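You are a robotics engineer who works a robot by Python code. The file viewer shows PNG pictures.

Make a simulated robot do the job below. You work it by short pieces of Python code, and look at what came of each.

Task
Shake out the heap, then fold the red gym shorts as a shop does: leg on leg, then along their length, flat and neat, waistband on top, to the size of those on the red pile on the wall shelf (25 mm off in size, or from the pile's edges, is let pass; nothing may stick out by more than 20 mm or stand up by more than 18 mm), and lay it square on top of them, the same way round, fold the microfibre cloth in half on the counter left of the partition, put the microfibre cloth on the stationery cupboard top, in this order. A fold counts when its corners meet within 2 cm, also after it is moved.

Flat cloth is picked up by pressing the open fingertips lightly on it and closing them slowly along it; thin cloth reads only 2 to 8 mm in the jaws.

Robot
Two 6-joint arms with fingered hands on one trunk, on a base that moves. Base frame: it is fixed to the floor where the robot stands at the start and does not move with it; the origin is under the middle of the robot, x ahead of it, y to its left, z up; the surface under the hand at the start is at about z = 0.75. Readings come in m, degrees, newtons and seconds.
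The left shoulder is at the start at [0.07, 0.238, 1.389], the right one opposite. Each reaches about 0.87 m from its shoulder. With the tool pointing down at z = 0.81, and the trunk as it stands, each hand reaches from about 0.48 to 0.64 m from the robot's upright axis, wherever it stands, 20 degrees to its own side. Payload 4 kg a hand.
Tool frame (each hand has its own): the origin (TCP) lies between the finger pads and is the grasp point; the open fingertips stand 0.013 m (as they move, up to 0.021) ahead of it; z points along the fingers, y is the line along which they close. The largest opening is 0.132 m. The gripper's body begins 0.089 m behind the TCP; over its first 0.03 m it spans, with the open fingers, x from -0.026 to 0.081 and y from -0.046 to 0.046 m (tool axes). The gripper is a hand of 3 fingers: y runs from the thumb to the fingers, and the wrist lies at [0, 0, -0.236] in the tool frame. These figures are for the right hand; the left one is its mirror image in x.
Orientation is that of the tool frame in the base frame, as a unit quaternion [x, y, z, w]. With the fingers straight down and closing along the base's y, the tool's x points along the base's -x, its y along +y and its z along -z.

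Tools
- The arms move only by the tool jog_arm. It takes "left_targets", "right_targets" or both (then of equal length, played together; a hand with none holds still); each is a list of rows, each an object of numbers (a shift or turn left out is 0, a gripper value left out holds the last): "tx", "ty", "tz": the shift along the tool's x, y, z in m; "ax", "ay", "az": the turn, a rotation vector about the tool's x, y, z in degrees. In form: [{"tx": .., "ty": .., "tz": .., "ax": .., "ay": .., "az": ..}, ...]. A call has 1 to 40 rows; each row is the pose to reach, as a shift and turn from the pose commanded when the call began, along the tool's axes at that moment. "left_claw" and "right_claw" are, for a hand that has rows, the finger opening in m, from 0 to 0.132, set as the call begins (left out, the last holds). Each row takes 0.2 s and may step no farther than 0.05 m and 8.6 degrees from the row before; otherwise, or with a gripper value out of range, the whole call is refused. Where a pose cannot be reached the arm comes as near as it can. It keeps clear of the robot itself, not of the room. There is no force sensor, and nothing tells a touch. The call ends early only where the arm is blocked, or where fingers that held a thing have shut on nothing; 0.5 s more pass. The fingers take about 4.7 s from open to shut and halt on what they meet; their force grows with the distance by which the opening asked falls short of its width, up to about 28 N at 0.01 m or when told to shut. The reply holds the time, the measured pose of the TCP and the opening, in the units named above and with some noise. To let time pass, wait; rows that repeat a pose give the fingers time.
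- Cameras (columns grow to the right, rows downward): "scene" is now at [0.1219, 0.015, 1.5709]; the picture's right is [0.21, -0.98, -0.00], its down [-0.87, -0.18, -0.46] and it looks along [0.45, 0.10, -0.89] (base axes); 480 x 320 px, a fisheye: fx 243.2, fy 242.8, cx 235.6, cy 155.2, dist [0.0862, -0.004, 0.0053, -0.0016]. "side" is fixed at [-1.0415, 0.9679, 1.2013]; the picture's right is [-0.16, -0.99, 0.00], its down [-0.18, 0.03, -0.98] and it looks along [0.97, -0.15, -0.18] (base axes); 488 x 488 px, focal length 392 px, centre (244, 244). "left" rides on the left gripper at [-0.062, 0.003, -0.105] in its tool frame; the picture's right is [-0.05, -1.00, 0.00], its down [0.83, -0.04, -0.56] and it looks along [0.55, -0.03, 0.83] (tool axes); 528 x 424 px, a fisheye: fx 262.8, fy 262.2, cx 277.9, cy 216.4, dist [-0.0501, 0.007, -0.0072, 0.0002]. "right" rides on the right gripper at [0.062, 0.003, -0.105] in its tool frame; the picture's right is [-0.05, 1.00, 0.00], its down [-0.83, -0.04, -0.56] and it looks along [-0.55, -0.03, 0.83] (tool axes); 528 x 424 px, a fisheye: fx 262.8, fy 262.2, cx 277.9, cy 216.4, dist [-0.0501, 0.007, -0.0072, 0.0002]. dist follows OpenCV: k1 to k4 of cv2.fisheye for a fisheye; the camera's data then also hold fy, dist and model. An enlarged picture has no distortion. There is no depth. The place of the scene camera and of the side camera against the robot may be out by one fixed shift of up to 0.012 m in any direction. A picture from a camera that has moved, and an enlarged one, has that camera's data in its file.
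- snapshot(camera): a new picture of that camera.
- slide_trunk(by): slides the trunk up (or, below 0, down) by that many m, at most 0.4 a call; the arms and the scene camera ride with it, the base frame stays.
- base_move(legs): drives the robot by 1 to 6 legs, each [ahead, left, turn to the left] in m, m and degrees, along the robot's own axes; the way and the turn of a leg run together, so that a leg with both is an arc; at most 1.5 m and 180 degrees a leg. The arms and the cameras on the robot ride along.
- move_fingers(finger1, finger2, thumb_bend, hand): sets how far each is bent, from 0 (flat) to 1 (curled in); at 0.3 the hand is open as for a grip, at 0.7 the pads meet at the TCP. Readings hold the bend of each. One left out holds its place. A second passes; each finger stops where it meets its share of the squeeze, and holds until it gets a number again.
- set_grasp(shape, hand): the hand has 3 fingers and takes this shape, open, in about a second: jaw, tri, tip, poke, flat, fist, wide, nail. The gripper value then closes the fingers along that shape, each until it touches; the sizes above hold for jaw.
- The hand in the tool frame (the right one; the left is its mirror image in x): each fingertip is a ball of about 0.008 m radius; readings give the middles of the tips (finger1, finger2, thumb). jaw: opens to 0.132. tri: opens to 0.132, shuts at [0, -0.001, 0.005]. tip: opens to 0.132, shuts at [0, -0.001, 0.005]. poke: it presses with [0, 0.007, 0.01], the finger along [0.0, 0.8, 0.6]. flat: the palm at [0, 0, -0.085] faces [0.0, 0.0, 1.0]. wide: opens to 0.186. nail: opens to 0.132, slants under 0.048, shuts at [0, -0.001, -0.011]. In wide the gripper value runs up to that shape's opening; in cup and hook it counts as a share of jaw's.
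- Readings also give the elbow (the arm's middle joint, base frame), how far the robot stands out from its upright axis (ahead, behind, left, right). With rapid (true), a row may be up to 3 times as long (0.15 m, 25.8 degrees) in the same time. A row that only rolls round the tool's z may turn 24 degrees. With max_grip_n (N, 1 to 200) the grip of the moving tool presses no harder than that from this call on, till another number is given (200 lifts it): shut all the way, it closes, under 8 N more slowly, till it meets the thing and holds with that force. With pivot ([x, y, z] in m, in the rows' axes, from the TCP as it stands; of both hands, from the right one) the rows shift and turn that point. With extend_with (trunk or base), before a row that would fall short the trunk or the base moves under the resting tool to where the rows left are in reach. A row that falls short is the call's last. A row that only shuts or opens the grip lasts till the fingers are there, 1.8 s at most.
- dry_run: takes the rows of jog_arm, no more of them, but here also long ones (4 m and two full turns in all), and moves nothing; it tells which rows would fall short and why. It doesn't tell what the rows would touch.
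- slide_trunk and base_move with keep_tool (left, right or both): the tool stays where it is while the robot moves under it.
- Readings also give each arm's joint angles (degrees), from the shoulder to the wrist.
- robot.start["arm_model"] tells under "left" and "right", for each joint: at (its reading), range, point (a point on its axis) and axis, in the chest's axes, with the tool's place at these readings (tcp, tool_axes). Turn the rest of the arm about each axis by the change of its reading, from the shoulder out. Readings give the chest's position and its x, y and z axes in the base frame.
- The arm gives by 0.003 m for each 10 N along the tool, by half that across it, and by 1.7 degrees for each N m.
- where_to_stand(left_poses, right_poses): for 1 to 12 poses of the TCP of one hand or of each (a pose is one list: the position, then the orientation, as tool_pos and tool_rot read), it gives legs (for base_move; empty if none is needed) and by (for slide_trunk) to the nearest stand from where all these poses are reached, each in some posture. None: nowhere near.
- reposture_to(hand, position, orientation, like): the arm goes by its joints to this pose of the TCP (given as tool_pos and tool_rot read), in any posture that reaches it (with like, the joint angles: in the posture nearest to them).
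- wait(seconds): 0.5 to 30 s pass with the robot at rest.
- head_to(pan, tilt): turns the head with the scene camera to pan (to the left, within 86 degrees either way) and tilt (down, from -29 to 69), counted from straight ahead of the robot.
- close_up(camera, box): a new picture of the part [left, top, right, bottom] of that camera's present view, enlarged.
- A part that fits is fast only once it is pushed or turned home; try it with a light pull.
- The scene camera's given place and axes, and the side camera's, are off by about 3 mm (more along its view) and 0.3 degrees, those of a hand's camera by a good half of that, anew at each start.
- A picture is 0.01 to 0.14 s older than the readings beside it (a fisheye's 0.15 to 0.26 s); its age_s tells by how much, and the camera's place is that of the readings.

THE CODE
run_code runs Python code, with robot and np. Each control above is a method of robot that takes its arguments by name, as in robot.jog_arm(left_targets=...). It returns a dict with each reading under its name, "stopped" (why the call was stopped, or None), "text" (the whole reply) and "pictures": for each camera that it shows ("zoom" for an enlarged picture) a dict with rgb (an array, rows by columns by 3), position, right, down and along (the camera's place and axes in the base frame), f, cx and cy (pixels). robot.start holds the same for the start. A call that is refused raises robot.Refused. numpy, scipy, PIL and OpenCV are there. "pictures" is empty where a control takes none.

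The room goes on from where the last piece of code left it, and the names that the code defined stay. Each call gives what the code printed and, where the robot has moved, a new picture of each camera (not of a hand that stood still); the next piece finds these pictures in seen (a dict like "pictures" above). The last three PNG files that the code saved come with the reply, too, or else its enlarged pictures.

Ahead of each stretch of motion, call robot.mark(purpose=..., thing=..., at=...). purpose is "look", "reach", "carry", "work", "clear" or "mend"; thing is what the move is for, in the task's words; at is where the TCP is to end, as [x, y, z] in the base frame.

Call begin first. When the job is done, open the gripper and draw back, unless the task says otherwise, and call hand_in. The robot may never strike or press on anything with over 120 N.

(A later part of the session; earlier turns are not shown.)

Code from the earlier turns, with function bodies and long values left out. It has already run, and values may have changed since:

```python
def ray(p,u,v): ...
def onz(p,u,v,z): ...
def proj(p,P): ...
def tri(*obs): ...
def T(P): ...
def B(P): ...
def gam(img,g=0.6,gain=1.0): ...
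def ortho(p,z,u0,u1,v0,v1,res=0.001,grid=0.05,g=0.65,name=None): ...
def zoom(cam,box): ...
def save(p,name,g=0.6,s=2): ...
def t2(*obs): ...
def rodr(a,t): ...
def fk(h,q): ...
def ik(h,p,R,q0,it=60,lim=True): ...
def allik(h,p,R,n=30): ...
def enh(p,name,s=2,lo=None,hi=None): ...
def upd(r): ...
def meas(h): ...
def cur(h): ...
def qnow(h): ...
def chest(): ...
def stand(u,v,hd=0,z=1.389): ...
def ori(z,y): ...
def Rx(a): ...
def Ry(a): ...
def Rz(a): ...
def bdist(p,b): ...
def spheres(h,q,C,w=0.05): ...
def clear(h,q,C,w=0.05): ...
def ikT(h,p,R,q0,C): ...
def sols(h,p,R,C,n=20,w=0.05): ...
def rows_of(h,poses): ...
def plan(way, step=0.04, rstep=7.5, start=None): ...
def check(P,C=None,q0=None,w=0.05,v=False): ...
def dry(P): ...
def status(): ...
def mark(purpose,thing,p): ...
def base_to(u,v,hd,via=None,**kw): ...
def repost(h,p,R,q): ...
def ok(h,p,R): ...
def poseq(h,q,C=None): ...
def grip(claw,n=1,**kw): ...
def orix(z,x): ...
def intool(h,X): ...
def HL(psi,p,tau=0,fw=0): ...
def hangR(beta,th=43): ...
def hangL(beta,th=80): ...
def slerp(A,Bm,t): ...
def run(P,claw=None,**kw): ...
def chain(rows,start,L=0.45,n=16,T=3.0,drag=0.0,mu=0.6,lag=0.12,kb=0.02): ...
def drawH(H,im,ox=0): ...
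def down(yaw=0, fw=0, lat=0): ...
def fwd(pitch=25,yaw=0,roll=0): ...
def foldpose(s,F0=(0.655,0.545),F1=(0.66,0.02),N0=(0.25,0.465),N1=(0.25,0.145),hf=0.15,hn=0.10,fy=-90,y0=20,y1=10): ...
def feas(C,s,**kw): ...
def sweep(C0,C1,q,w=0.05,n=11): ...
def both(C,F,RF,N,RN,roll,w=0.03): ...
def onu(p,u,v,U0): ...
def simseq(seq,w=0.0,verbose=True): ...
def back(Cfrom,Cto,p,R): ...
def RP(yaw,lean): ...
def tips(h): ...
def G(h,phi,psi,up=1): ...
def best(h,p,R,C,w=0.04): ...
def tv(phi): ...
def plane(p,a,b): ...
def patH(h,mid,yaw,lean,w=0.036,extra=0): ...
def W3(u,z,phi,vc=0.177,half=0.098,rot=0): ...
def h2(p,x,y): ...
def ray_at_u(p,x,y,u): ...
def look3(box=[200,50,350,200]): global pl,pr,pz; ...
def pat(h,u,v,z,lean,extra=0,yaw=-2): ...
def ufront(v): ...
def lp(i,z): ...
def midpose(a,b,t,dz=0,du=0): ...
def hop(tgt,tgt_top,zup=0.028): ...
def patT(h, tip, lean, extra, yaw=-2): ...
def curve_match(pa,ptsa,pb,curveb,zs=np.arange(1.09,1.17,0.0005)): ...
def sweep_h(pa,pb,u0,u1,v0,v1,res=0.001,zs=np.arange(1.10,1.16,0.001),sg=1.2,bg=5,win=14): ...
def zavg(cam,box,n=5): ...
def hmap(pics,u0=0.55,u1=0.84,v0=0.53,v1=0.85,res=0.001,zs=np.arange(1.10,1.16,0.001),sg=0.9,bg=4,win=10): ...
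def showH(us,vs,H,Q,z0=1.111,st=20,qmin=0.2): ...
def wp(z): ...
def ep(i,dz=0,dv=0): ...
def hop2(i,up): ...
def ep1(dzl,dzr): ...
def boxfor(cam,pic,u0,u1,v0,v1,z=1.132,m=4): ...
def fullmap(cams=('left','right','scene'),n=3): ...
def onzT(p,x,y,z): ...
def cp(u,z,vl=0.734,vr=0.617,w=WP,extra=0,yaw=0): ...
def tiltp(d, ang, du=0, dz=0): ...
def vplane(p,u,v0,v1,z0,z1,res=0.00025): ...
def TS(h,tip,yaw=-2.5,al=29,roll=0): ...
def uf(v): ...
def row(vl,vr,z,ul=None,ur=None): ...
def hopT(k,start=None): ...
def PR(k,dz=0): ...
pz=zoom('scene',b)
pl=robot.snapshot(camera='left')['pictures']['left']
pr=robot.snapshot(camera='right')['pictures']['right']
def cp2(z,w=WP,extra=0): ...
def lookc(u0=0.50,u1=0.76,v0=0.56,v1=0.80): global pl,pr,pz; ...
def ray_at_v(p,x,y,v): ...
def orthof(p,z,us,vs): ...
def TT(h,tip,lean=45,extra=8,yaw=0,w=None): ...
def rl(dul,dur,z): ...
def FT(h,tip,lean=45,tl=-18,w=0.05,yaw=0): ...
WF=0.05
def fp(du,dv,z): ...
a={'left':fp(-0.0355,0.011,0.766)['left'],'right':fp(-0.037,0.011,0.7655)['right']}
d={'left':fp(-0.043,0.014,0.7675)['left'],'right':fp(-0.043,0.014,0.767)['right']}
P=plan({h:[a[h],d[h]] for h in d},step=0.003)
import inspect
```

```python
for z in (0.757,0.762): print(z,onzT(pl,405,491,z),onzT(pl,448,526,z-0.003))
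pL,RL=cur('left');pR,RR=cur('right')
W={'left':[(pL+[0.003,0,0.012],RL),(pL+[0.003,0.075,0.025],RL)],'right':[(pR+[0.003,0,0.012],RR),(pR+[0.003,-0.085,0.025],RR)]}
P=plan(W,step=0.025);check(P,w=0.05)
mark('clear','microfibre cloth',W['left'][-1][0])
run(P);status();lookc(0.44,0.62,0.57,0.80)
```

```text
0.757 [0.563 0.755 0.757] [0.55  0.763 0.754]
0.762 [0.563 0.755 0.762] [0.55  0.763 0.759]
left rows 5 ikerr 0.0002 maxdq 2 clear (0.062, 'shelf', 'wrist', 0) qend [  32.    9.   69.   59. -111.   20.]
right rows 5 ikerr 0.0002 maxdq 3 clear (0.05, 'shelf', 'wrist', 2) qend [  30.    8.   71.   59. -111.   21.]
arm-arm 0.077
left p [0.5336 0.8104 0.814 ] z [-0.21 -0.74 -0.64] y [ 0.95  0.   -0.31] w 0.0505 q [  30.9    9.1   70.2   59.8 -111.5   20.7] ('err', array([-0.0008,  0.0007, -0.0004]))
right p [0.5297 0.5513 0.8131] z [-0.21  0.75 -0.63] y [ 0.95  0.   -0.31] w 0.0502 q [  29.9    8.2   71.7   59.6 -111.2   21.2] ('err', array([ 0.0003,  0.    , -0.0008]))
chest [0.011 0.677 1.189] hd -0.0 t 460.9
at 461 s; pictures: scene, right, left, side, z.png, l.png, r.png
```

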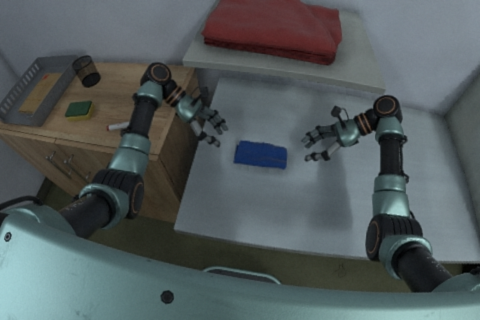

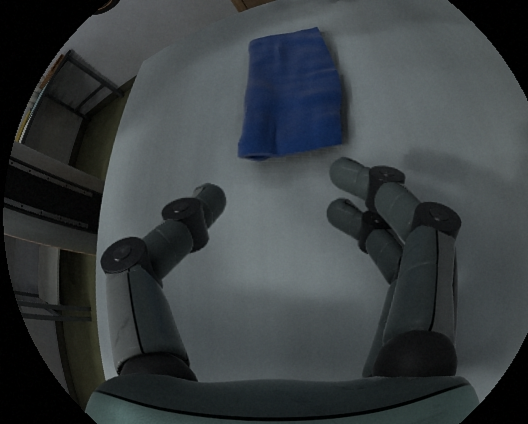

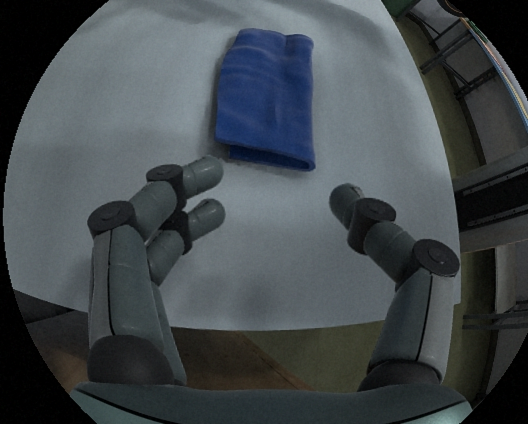

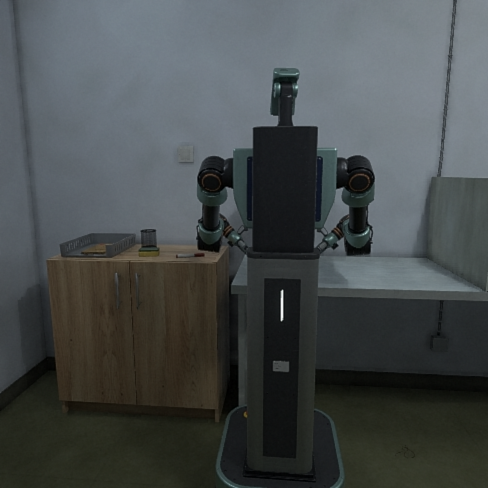

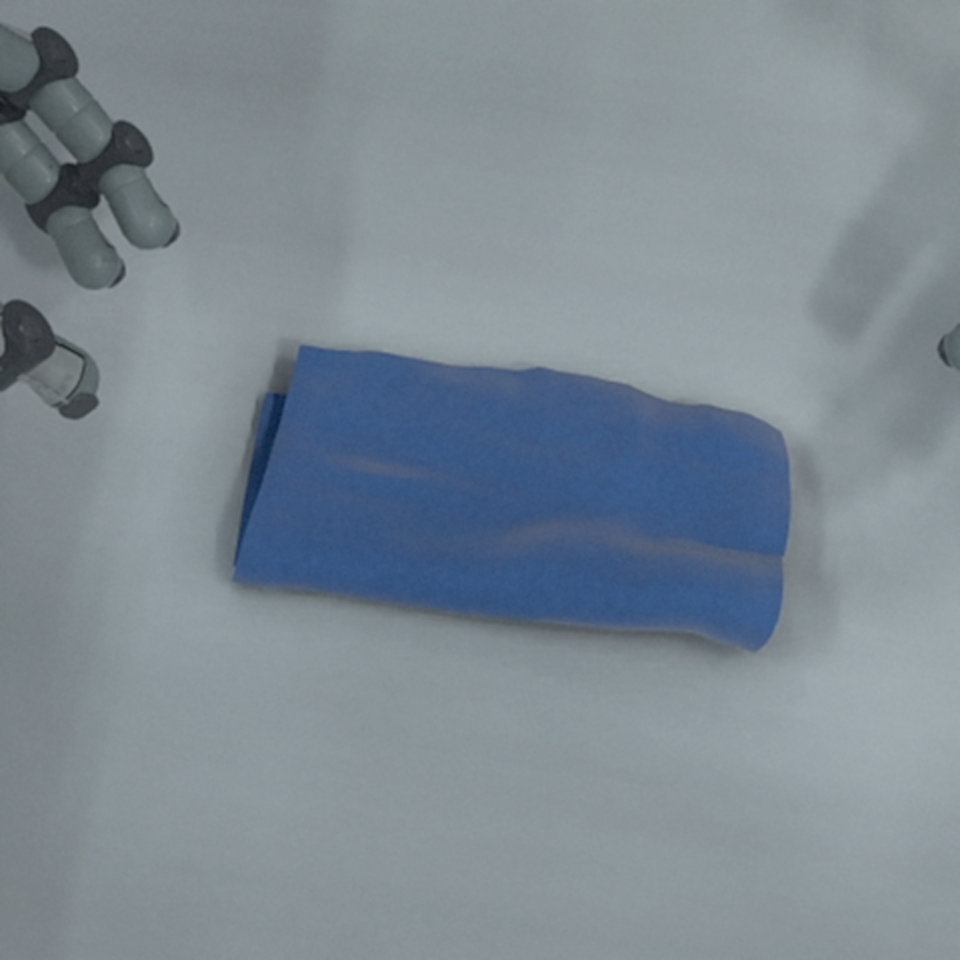

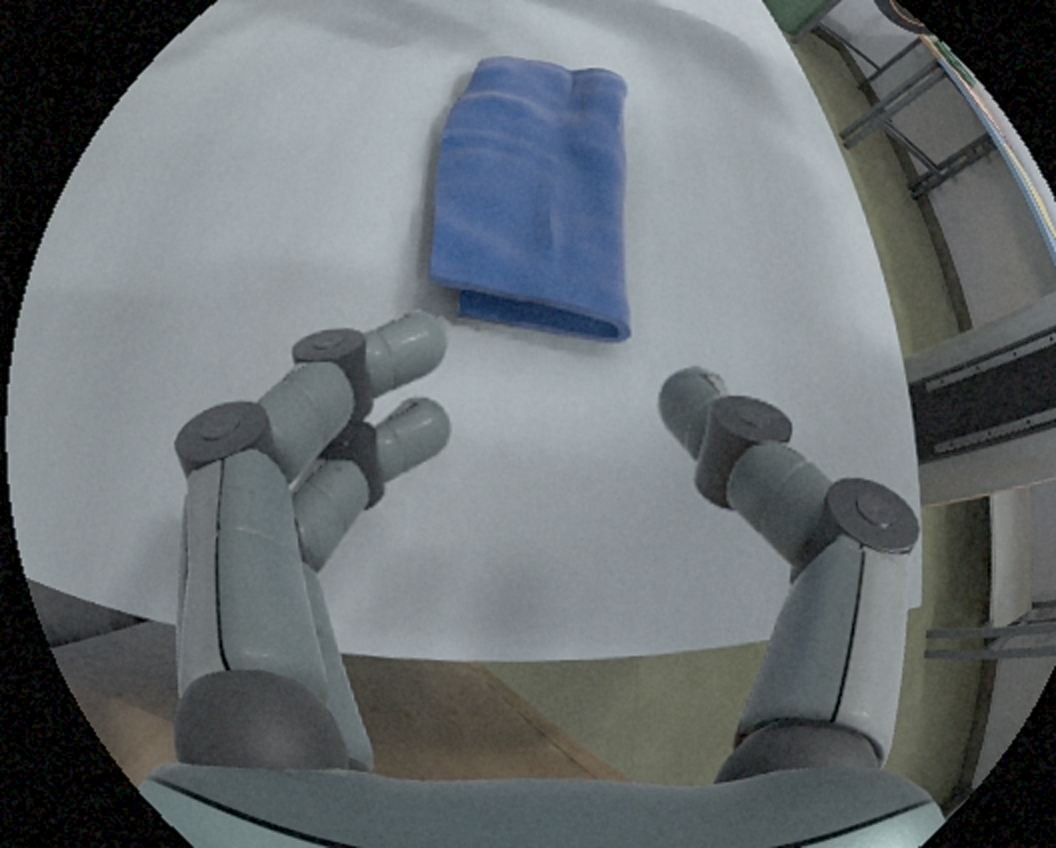

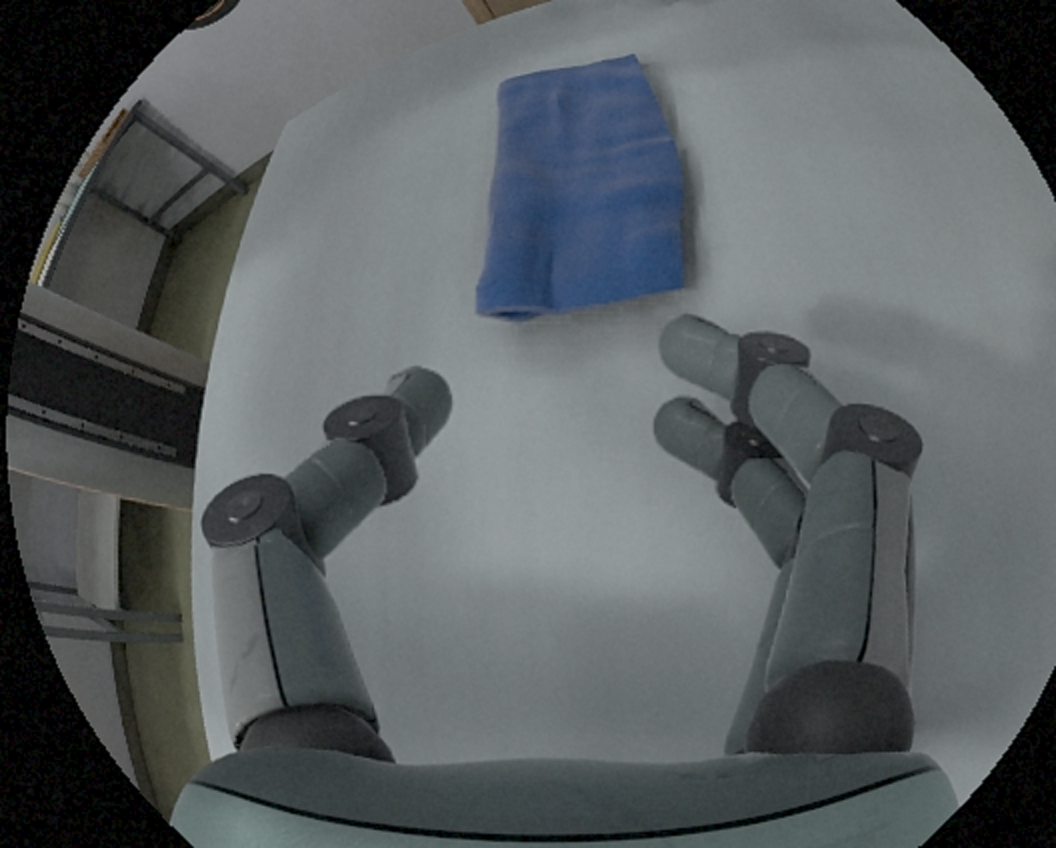

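```python
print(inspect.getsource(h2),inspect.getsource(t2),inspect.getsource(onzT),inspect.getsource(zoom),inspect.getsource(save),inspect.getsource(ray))
zl=zoom('left',[205,120,325,190]);save(zl,'zl.png')
zr=zoom('right',[230,115,350,185]);save(zr,'zr.png')
print(zl['rgb'].shape,zr['rgb'].shape,pz['rgb'].shape)
```

```text
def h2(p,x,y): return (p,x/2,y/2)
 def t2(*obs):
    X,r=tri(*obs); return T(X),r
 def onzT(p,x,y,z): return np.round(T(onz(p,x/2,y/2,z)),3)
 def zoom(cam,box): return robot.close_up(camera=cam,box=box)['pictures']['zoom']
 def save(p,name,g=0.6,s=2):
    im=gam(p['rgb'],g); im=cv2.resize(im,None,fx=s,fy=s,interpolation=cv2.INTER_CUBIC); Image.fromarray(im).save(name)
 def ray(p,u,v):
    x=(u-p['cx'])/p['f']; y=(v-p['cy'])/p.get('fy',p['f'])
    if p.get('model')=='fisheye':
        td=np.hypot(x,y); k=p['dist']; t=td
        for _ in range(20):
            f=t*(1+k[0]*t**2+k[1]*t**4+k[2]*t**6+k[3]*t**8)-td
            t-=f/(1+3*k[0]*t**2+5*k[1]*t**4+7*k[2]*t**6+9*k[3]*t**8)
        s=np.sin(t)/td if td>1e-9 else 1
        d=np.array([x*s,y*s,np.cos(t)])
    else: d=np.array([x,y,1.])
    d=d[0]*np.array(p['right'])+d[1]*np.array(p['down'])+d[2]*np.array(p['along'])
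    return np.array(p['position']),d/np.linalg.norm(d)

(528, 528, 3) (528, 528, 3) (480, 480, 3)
at 461 s; pictures: zl.png, zr.png
```

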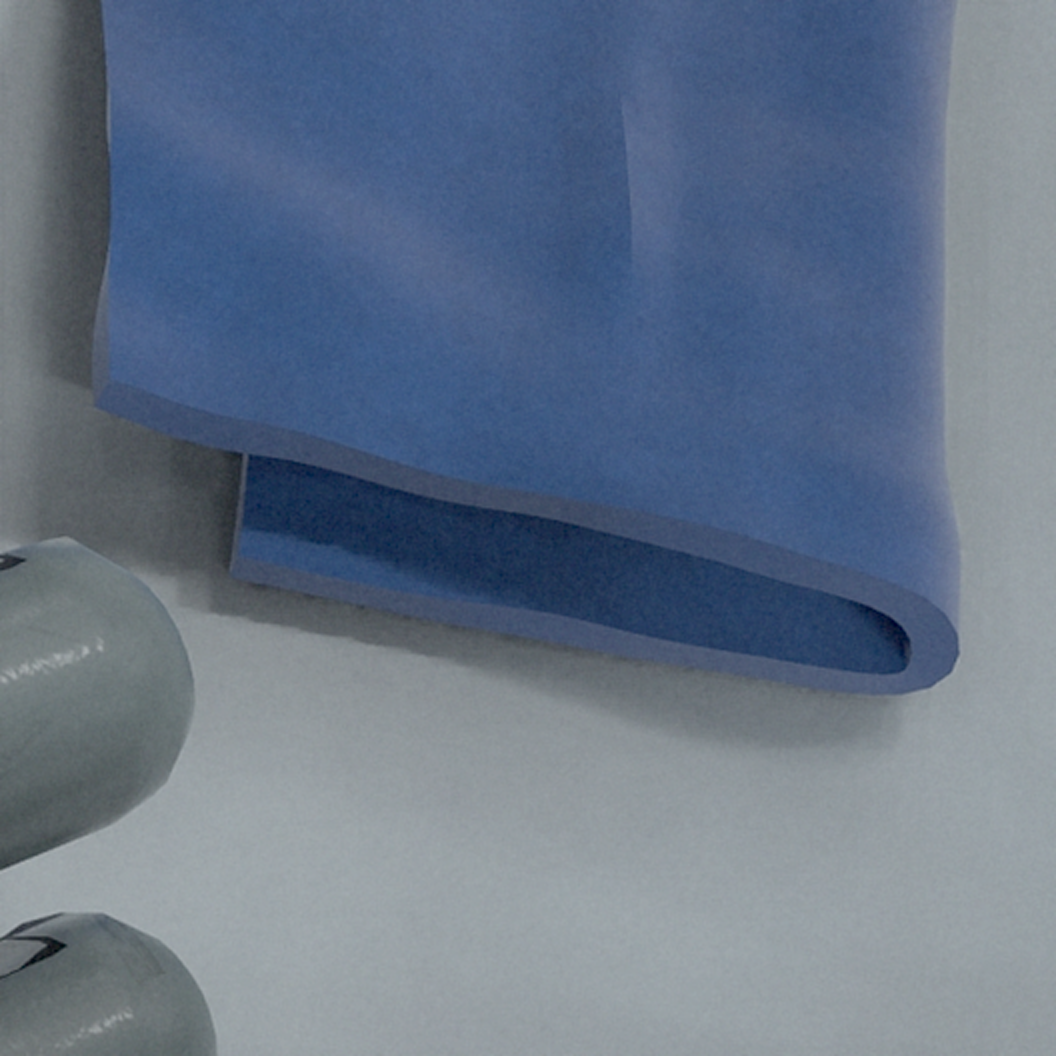

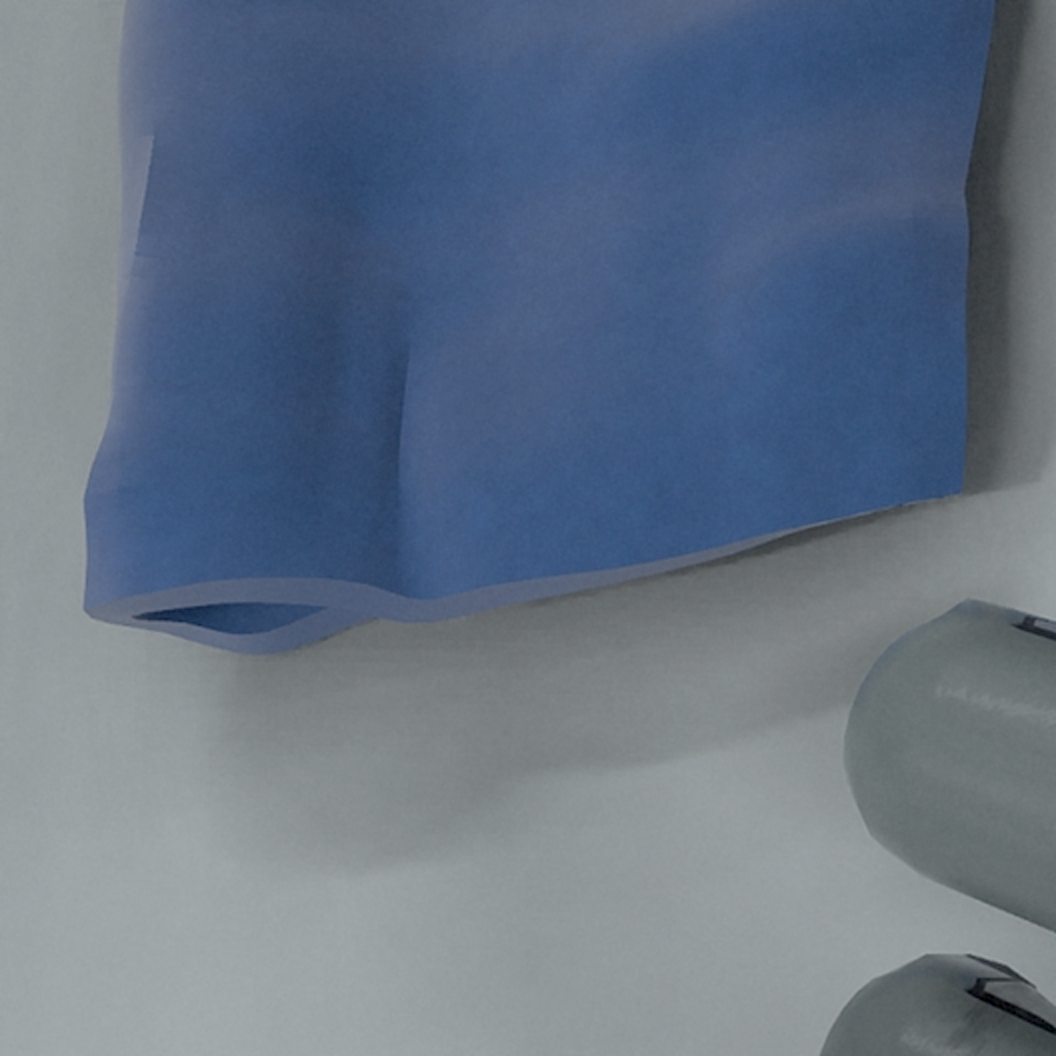

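```python
TLc=t2(h2(zl,108,382),h2(pz,301,347),h2(pr,634,56));print('TL top surf',TLc)
BLc=t2(h2(zl,239,560),h2(pz,266,393));print('BL top surf',BLc)
print('dist',np.linalg.norm(TLc[0]-BLc[0]))
TRc=t2(h2(zr,962,493),h2(pz,783,432));print('TR',TRc)
print('fold L',t2(h2(zl,958,655),h2(pz,233,579)))
print('fold R',t2(h2(zr,85,610),h2(pz,757,650)))
print('dip R',t2(h2(zr,405,600),h2(pz,783,556)))
```

```text
TL top surf (array([0.5629, 0.7507, 0.7634]), [0.0017, 0.0022, 0.0027])
BL top surf (array([0.5519, 0.7597, 0.7544]), [0.0015, 0.0015])
dist 0.01679239287304919
TR (array([0.5598, 0.6045, 0.762 ]), [0.0005, 0.0005])
fold L (array([0.4846, 0.7574, 0.7584]), [0.001, 0.001])
fold R (array([0.4824, 0.6079, 0.7672]), [0.0005, 0.0005])
dip R (array([0.5136, 0.6024, 0.7675]), [0.0008, 0.0008])
at 461 s; pictures: none, as the robot has not moved
```

```python
for x,y in [(301,347),(340,350),(375,352),(450,365),(500,370),(540,367),(625,385),(670,402),(720,407),(755,417),(783,432)]:
    print(x,y,np.round(T(onz(pz,x/2,y/2,0.763)),4))
print('fold side')
for x,y in [(233,579),(350,598),(500,618),(600,628),(690,633),(757,650)]:
    print(x,y,np.round(T(onz(pz,x/2,y/2,0.762)),4))
print(tips('left'),tips('right'))
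```

```text
301 347 [0.5656 0.75   0.763 ]
340 350 [0.5665 0.7383 0.763 ]
375 352 [0.5676 0.7278 0.763 ]
450 365 [0.5667 0.7049 0.763 ]
500 370 [0.5674 0.6899 0.763 ]
540 367 [0.5706 0.6782 0.763 ]
625 385 [0.5684 0.6525 0.763 ]
670 402 [0.5646 0.6387 0.763 ]
720 407 [0.5653 0.6239 0.763 ]
755 417 [0.5635 0.6135 0.763 ]
783 432 [0.5596 0.605  0.763 ]
fold side
233 579 [0.4832 0.7562 0.762 ]
350 598 [0.4827 0.7224 0.762 ]
500 618 [0.4836 0.6797 0.762 ]
600 628 [0.4852 0.6516 0.762 ]
690 633 [0.4879 0.6265 0.762 ]
757 650 [0.4857 0.6076 0.762 ]
[[0.5663 0.7981 0.809 ]
 [0.5613 0.8145 0.7915]
 [0.5003 0.8078 0.822 ]] [[0.562  0.5629 0.808 ]
 [0.558  0.5469 0.7916]
 [0.4957 0.5542 0.8214]]
at 461 s; pictures: none, as the robot has not moved
```

```python
def fq(ul,vl,ur,vr,z): return {'left':FT('left',(ul,vl,z),w=WF,lean=48),'right':FT('right',(ur,vr,z),w=WF,lean=48)}
seq=[fq(0.584,0.745,0.583,0.612,0.778),fq(0.579,0.738,0.578,0.619,0.7598),fq(0.573,0.738,0.572,0.619,0.7598),fq(0.566,0.740,0.565,0.621,0.7612)]
W={h:[s[h] for s in seq] for h in('left','right')}
P=plan(W,step=[0.025,0.01,0.003,0.002]);check(P,w=0.05)
mark('work','microfibre cloth',W['left'][-1][0])
run(P);status();print(tips('left'),tips('right'));lookc(0.44,0.62,0.57,0.80)
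```

```text
left rows 12 ikerr 0.0001 maxdq 4 clear (0.066, 'shelf', 'wrist', 2) qend [  31.   -0.   64.   50. -105.   18.]
right rows 12 ikerr 0.0001 maxdq 4 clear (0.053, 'shelf', 'wrist', 1) qend [  31.   -1.   64.   49. -105.   18.]
arm-arm 0.088
left p [0.5378 0.7361 0.7823] z [-0.21 -0.74 -0.63] y [ 0.95 -0.   -0.31] w 0.0505 q [  30.9   -0.3   65.3   50.5 -105.8   18.7] ('err', array([-0.0006,  0.0004, -0.0008]))
right p [0.5377 0.6255 0.782 ] z [-0.21  0.75 -0.63] y [ 0.95  0.   -0.31] w 0.0502 q [  30.8   -1.2   65.3   50.  -105.3   18.6] ('err', array([ 0.0003,  0.0002, -0.0011]))
chest [0.011 0.677 1.189] hd -0.0 t 463.7
[[0.5706 0.7237 0.7772]
 [0.5653 0.7398 0.7602]
 [0.5046 0.7336 0.7904]] [[0.57   0.6371 0.7768]
 [0.5661 0.621  0.7605]
 [0.5037 0.6284 0.7904]]
at 464 s; pictures: scene, right, left, side, z.png, l.png, r.png
```

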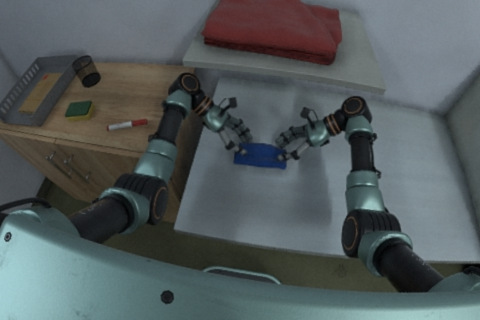

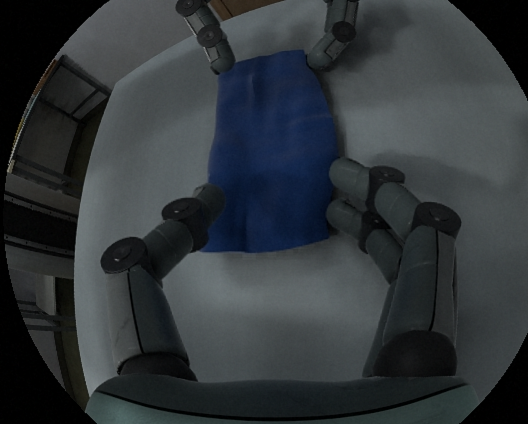

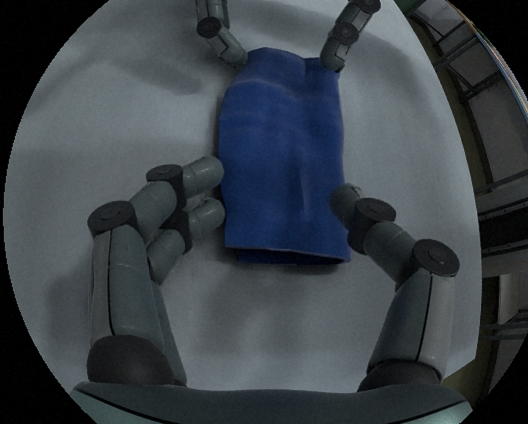

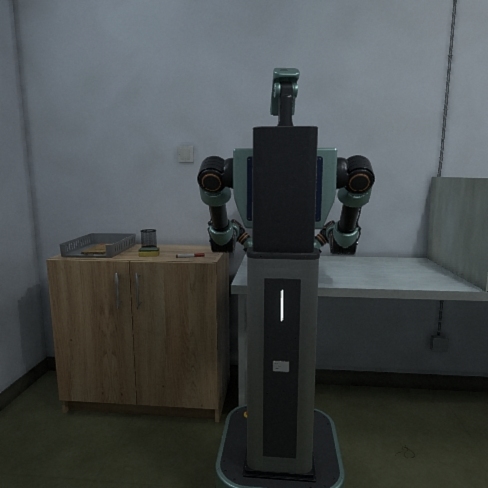

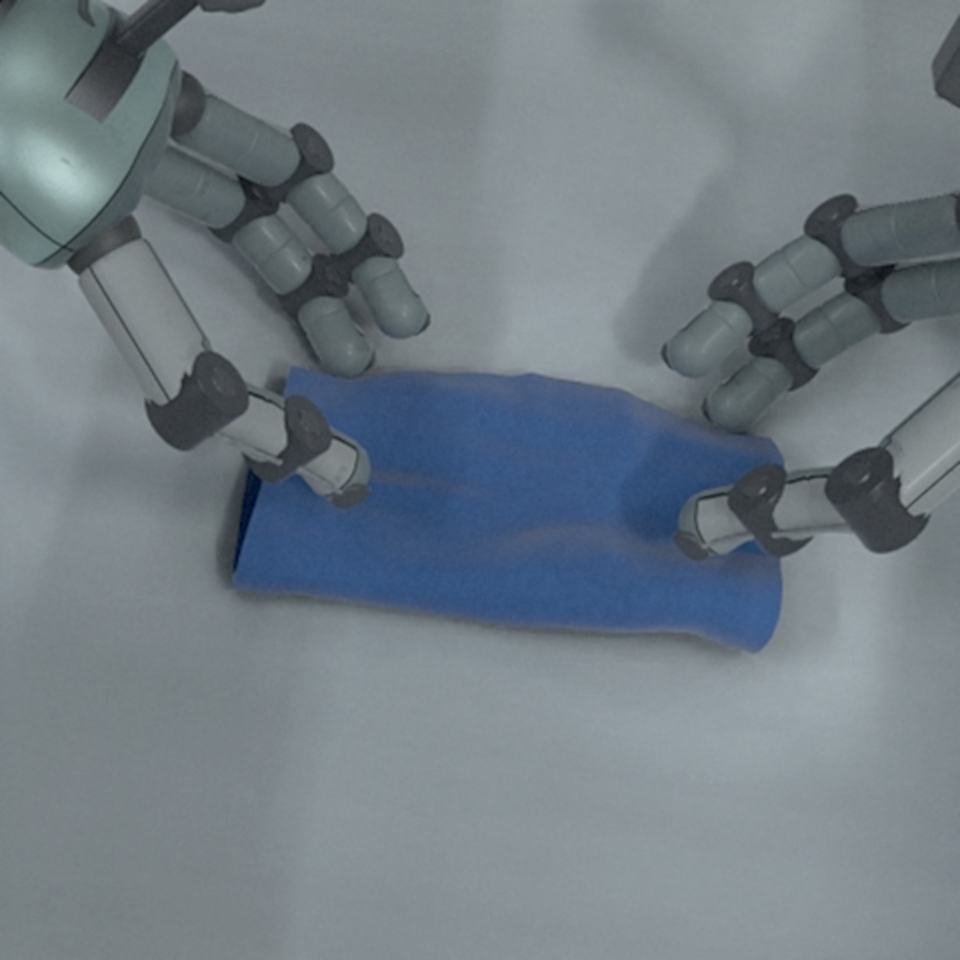

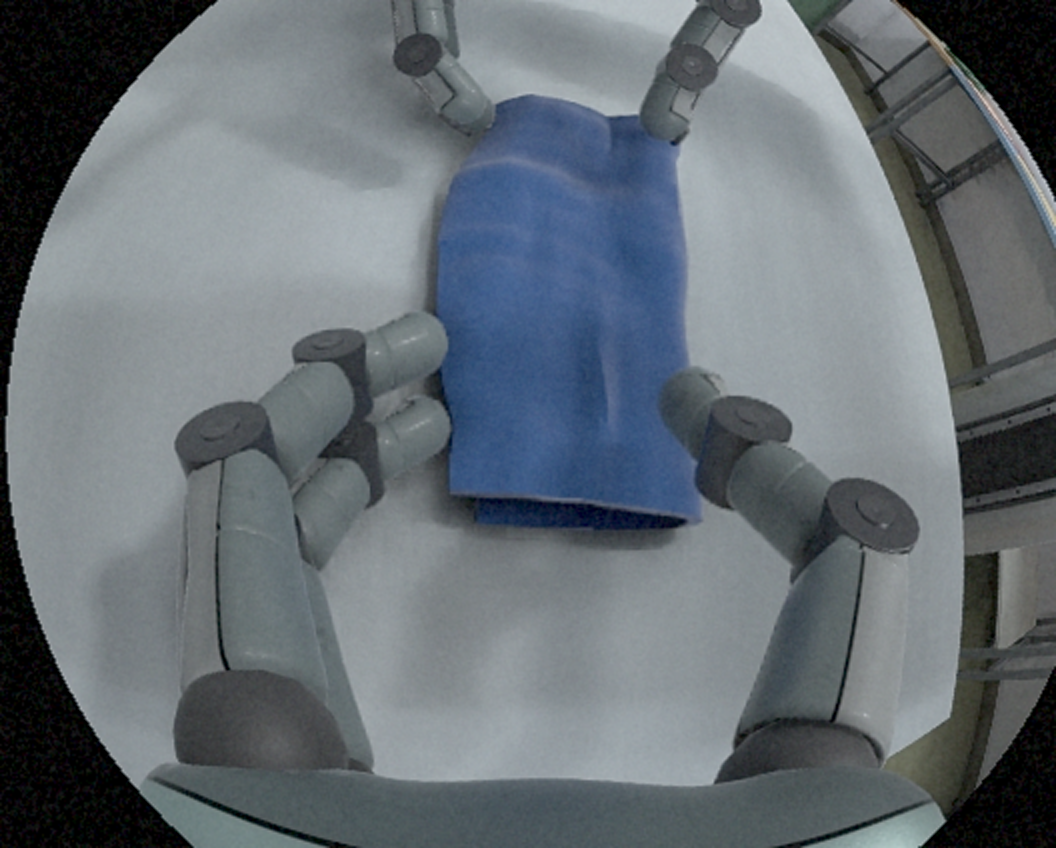

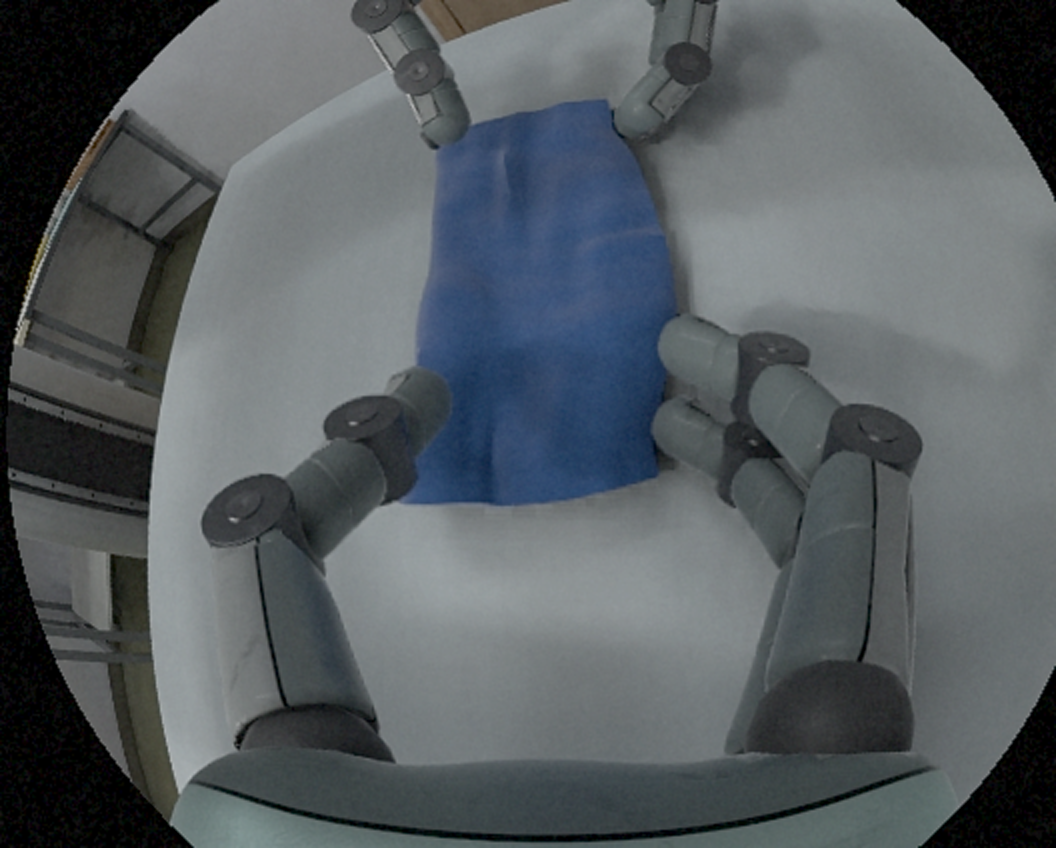

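```python
seq=[fq(0.560,0.743,0.559,0.624,0.7635)]
W={h:[s[h] for s in seq] for h in('left','right')}
P=plan(W,step=[0.002])
run(P);status();print(tips('left'),tips('right'));lookc(0.44,0.62,0.57,0.80)
```

```text
left p [0.5325 0.7392 0.7846] z [-0.21 -0.74 -0.64] y [ 0.95  0.   -0.31] w 0.0505 q [  29.7    0.1   67.6   51.1 -106.6   19.4] ('err', array([ 0.0001,  0.0005, -0.0008]))
right p [0.5319 0.6286 0.7845] z [-0.21  0.75 -0.63] y [ 0.95  0.   -0.31] w 0.0502 q [  29.5   -1.6   67.7   49.8 -105.9   19.6] ('err', array([ 0.0005,  0.0003, -0.0009]))
chest [0.011 0.677 1.189] hd -0.0 t 464.8
[[0.5653 0.7268 0.7796]
 [0.56   0.7429 0.7626]
 [0.4992 0.7366 0.7926]] [[0.5641 0.6402 0.7793]
 [0.5602 0.6241 0.763 ]
 [0.4979 0.6315 0.7929]]
at 465 s; pictures: scene, right, left, side, z.png, l.png, r.png
```

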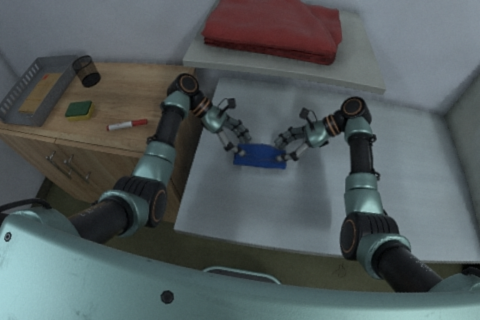

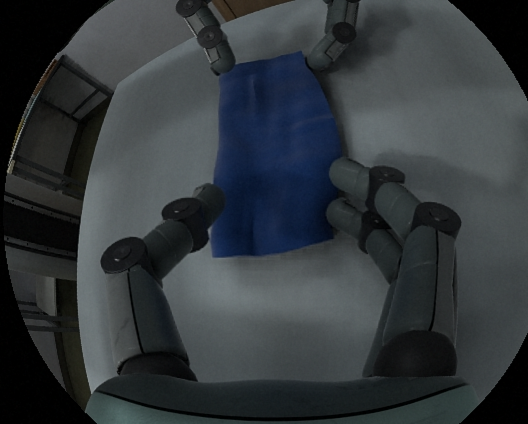

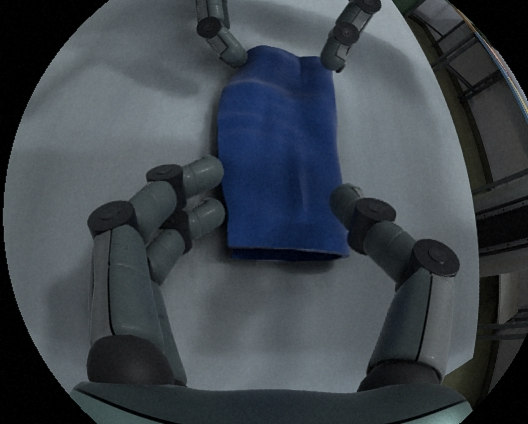

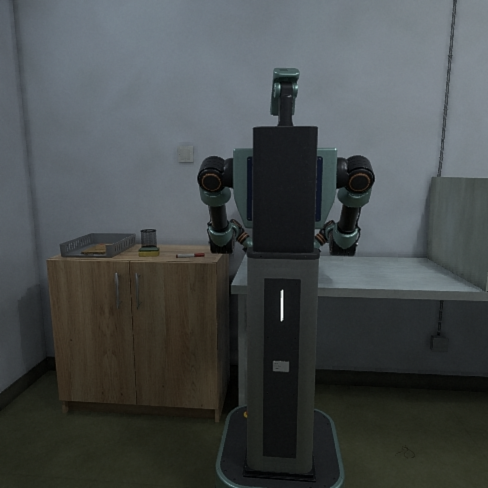

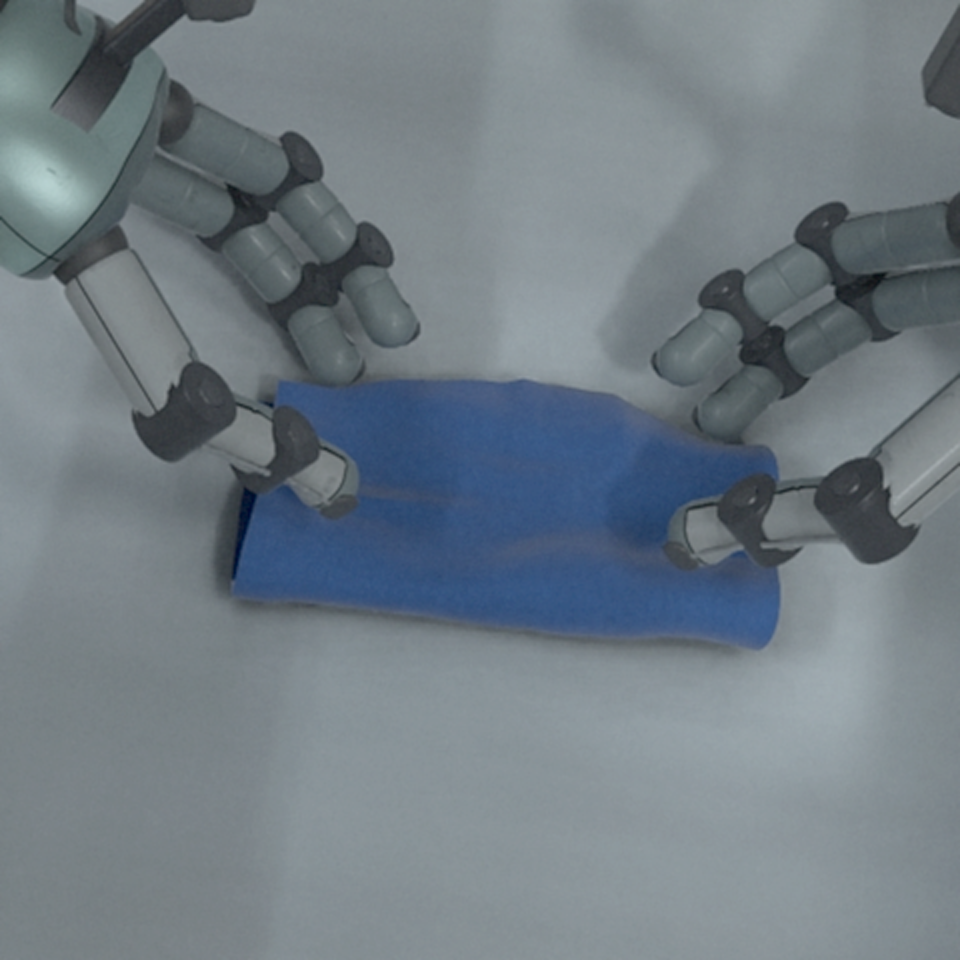

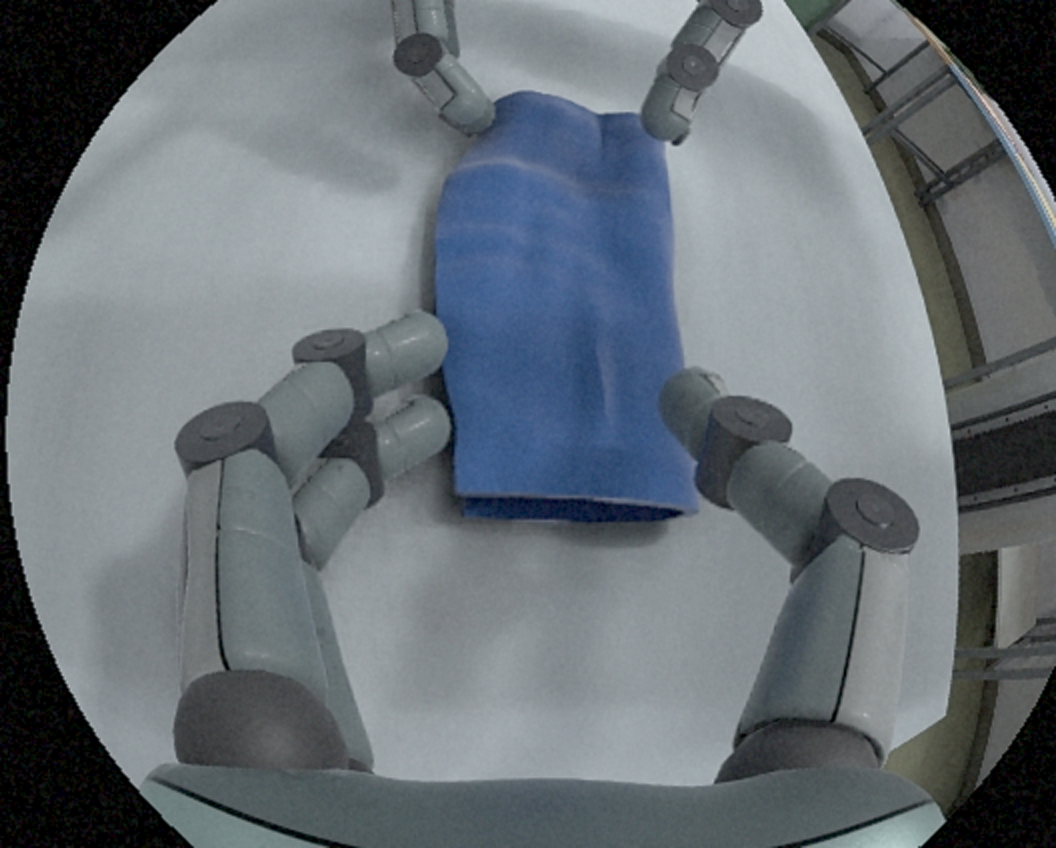

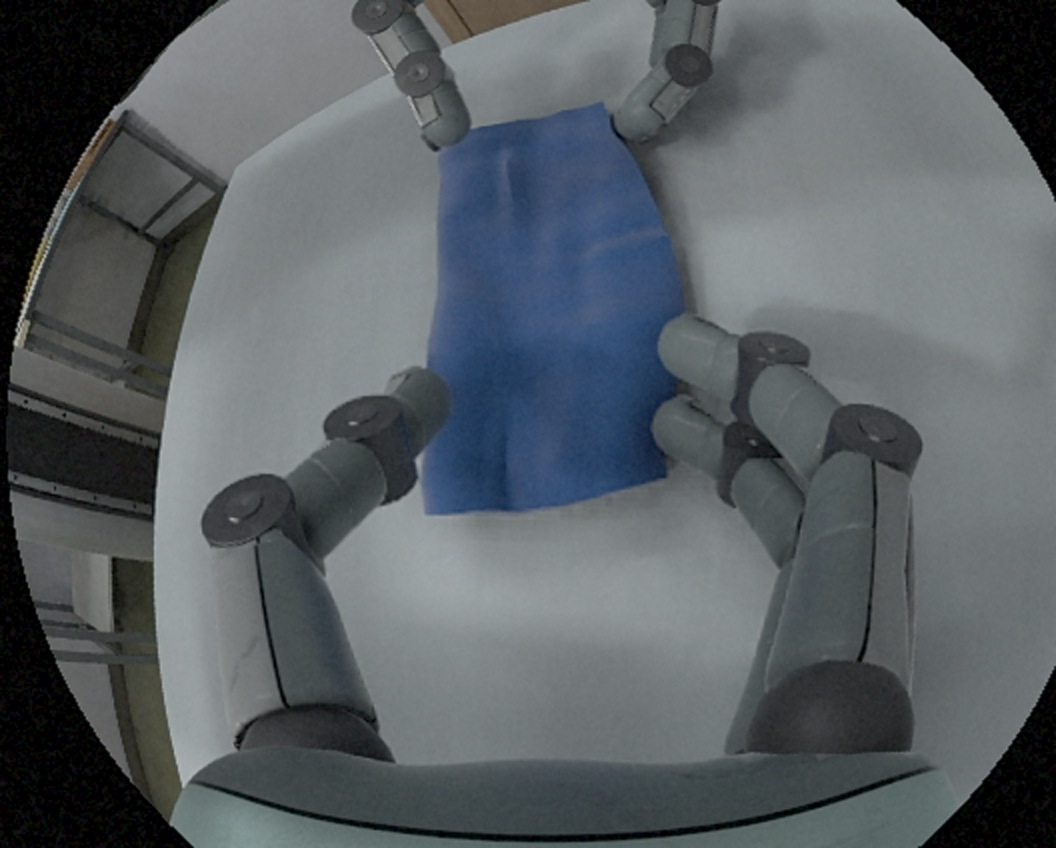

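```python
a=fq(0.567,0.743,0.566,0.624,0.767);b=fq(0.569,0.755,0.567,0.622,0.785)
c={'left':fq(0.562,0.815,0,0,0.795)['left'],'right':patH('right',(0.528,0.635,0.805),0,45,w=0.012)}
W={h:[a[h],b[h],c[h]] for h in a}
P=plan(W,step=[0.004,0.012,0.02]);check(P,w=0.05)
mark('clear','microfibre cloth',W['left'][-1][0])
run(P,claw={'right':0.012});status();print(tips('left'),tips('right'));lookc(0.44,0.62,0.57,0.80)
zl=zoom('left',[205,120,325,190]);save(zl,'zl.png')
```

```text
left rows 9 ikerr 0.0002 maxdq 2 clear (0.064, 'shelf', 'wrist', 3) qend [  32.    9.   69.   60. -111.   20.]
right rows 9 ikerr 0.0001 maxdq 8 clear (0.032, 'shelf', 'wrist', 6) qend [ 12.  -6.  99.  39. -94.   3.]
arm-arm 0.088
left p [0.5336 0.8118 0.8154] z [-0.21 -0.74 -0.63] y [ 0.95 -0.   -0.31] w 0.0505 q [  31.     9.3   70.2   60.  -111.7   20.8] ('err', array([-0.0008,  0.0011, -0.0015]))
right p [0.5261 0.6364 0.8119] z [ 0.2   0.7  -0.68] y [ 0.96 -0.    0.28] w 0.0129 q [ 12.   -6.  100.   39.1 -94.7   3.3] ('err', array([ 0.0002,  0.0004, -0.0002]))
chest [0.01  0.677 1.189] hd -0.0 t 467.2
[[0.5663 0.7994 0.8103]
 [0.5611 0.8155 0.7933]
 [0.5003 0.8094 0.8235]] [[0.5372 0.6478 0.8212]
 [0.5429 0.6313 0.8045]
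 [0.5122 0.6396 0.8051]]
at 467 s; pictures: scene, right, left, side, l.png, r.png, zl.png
```

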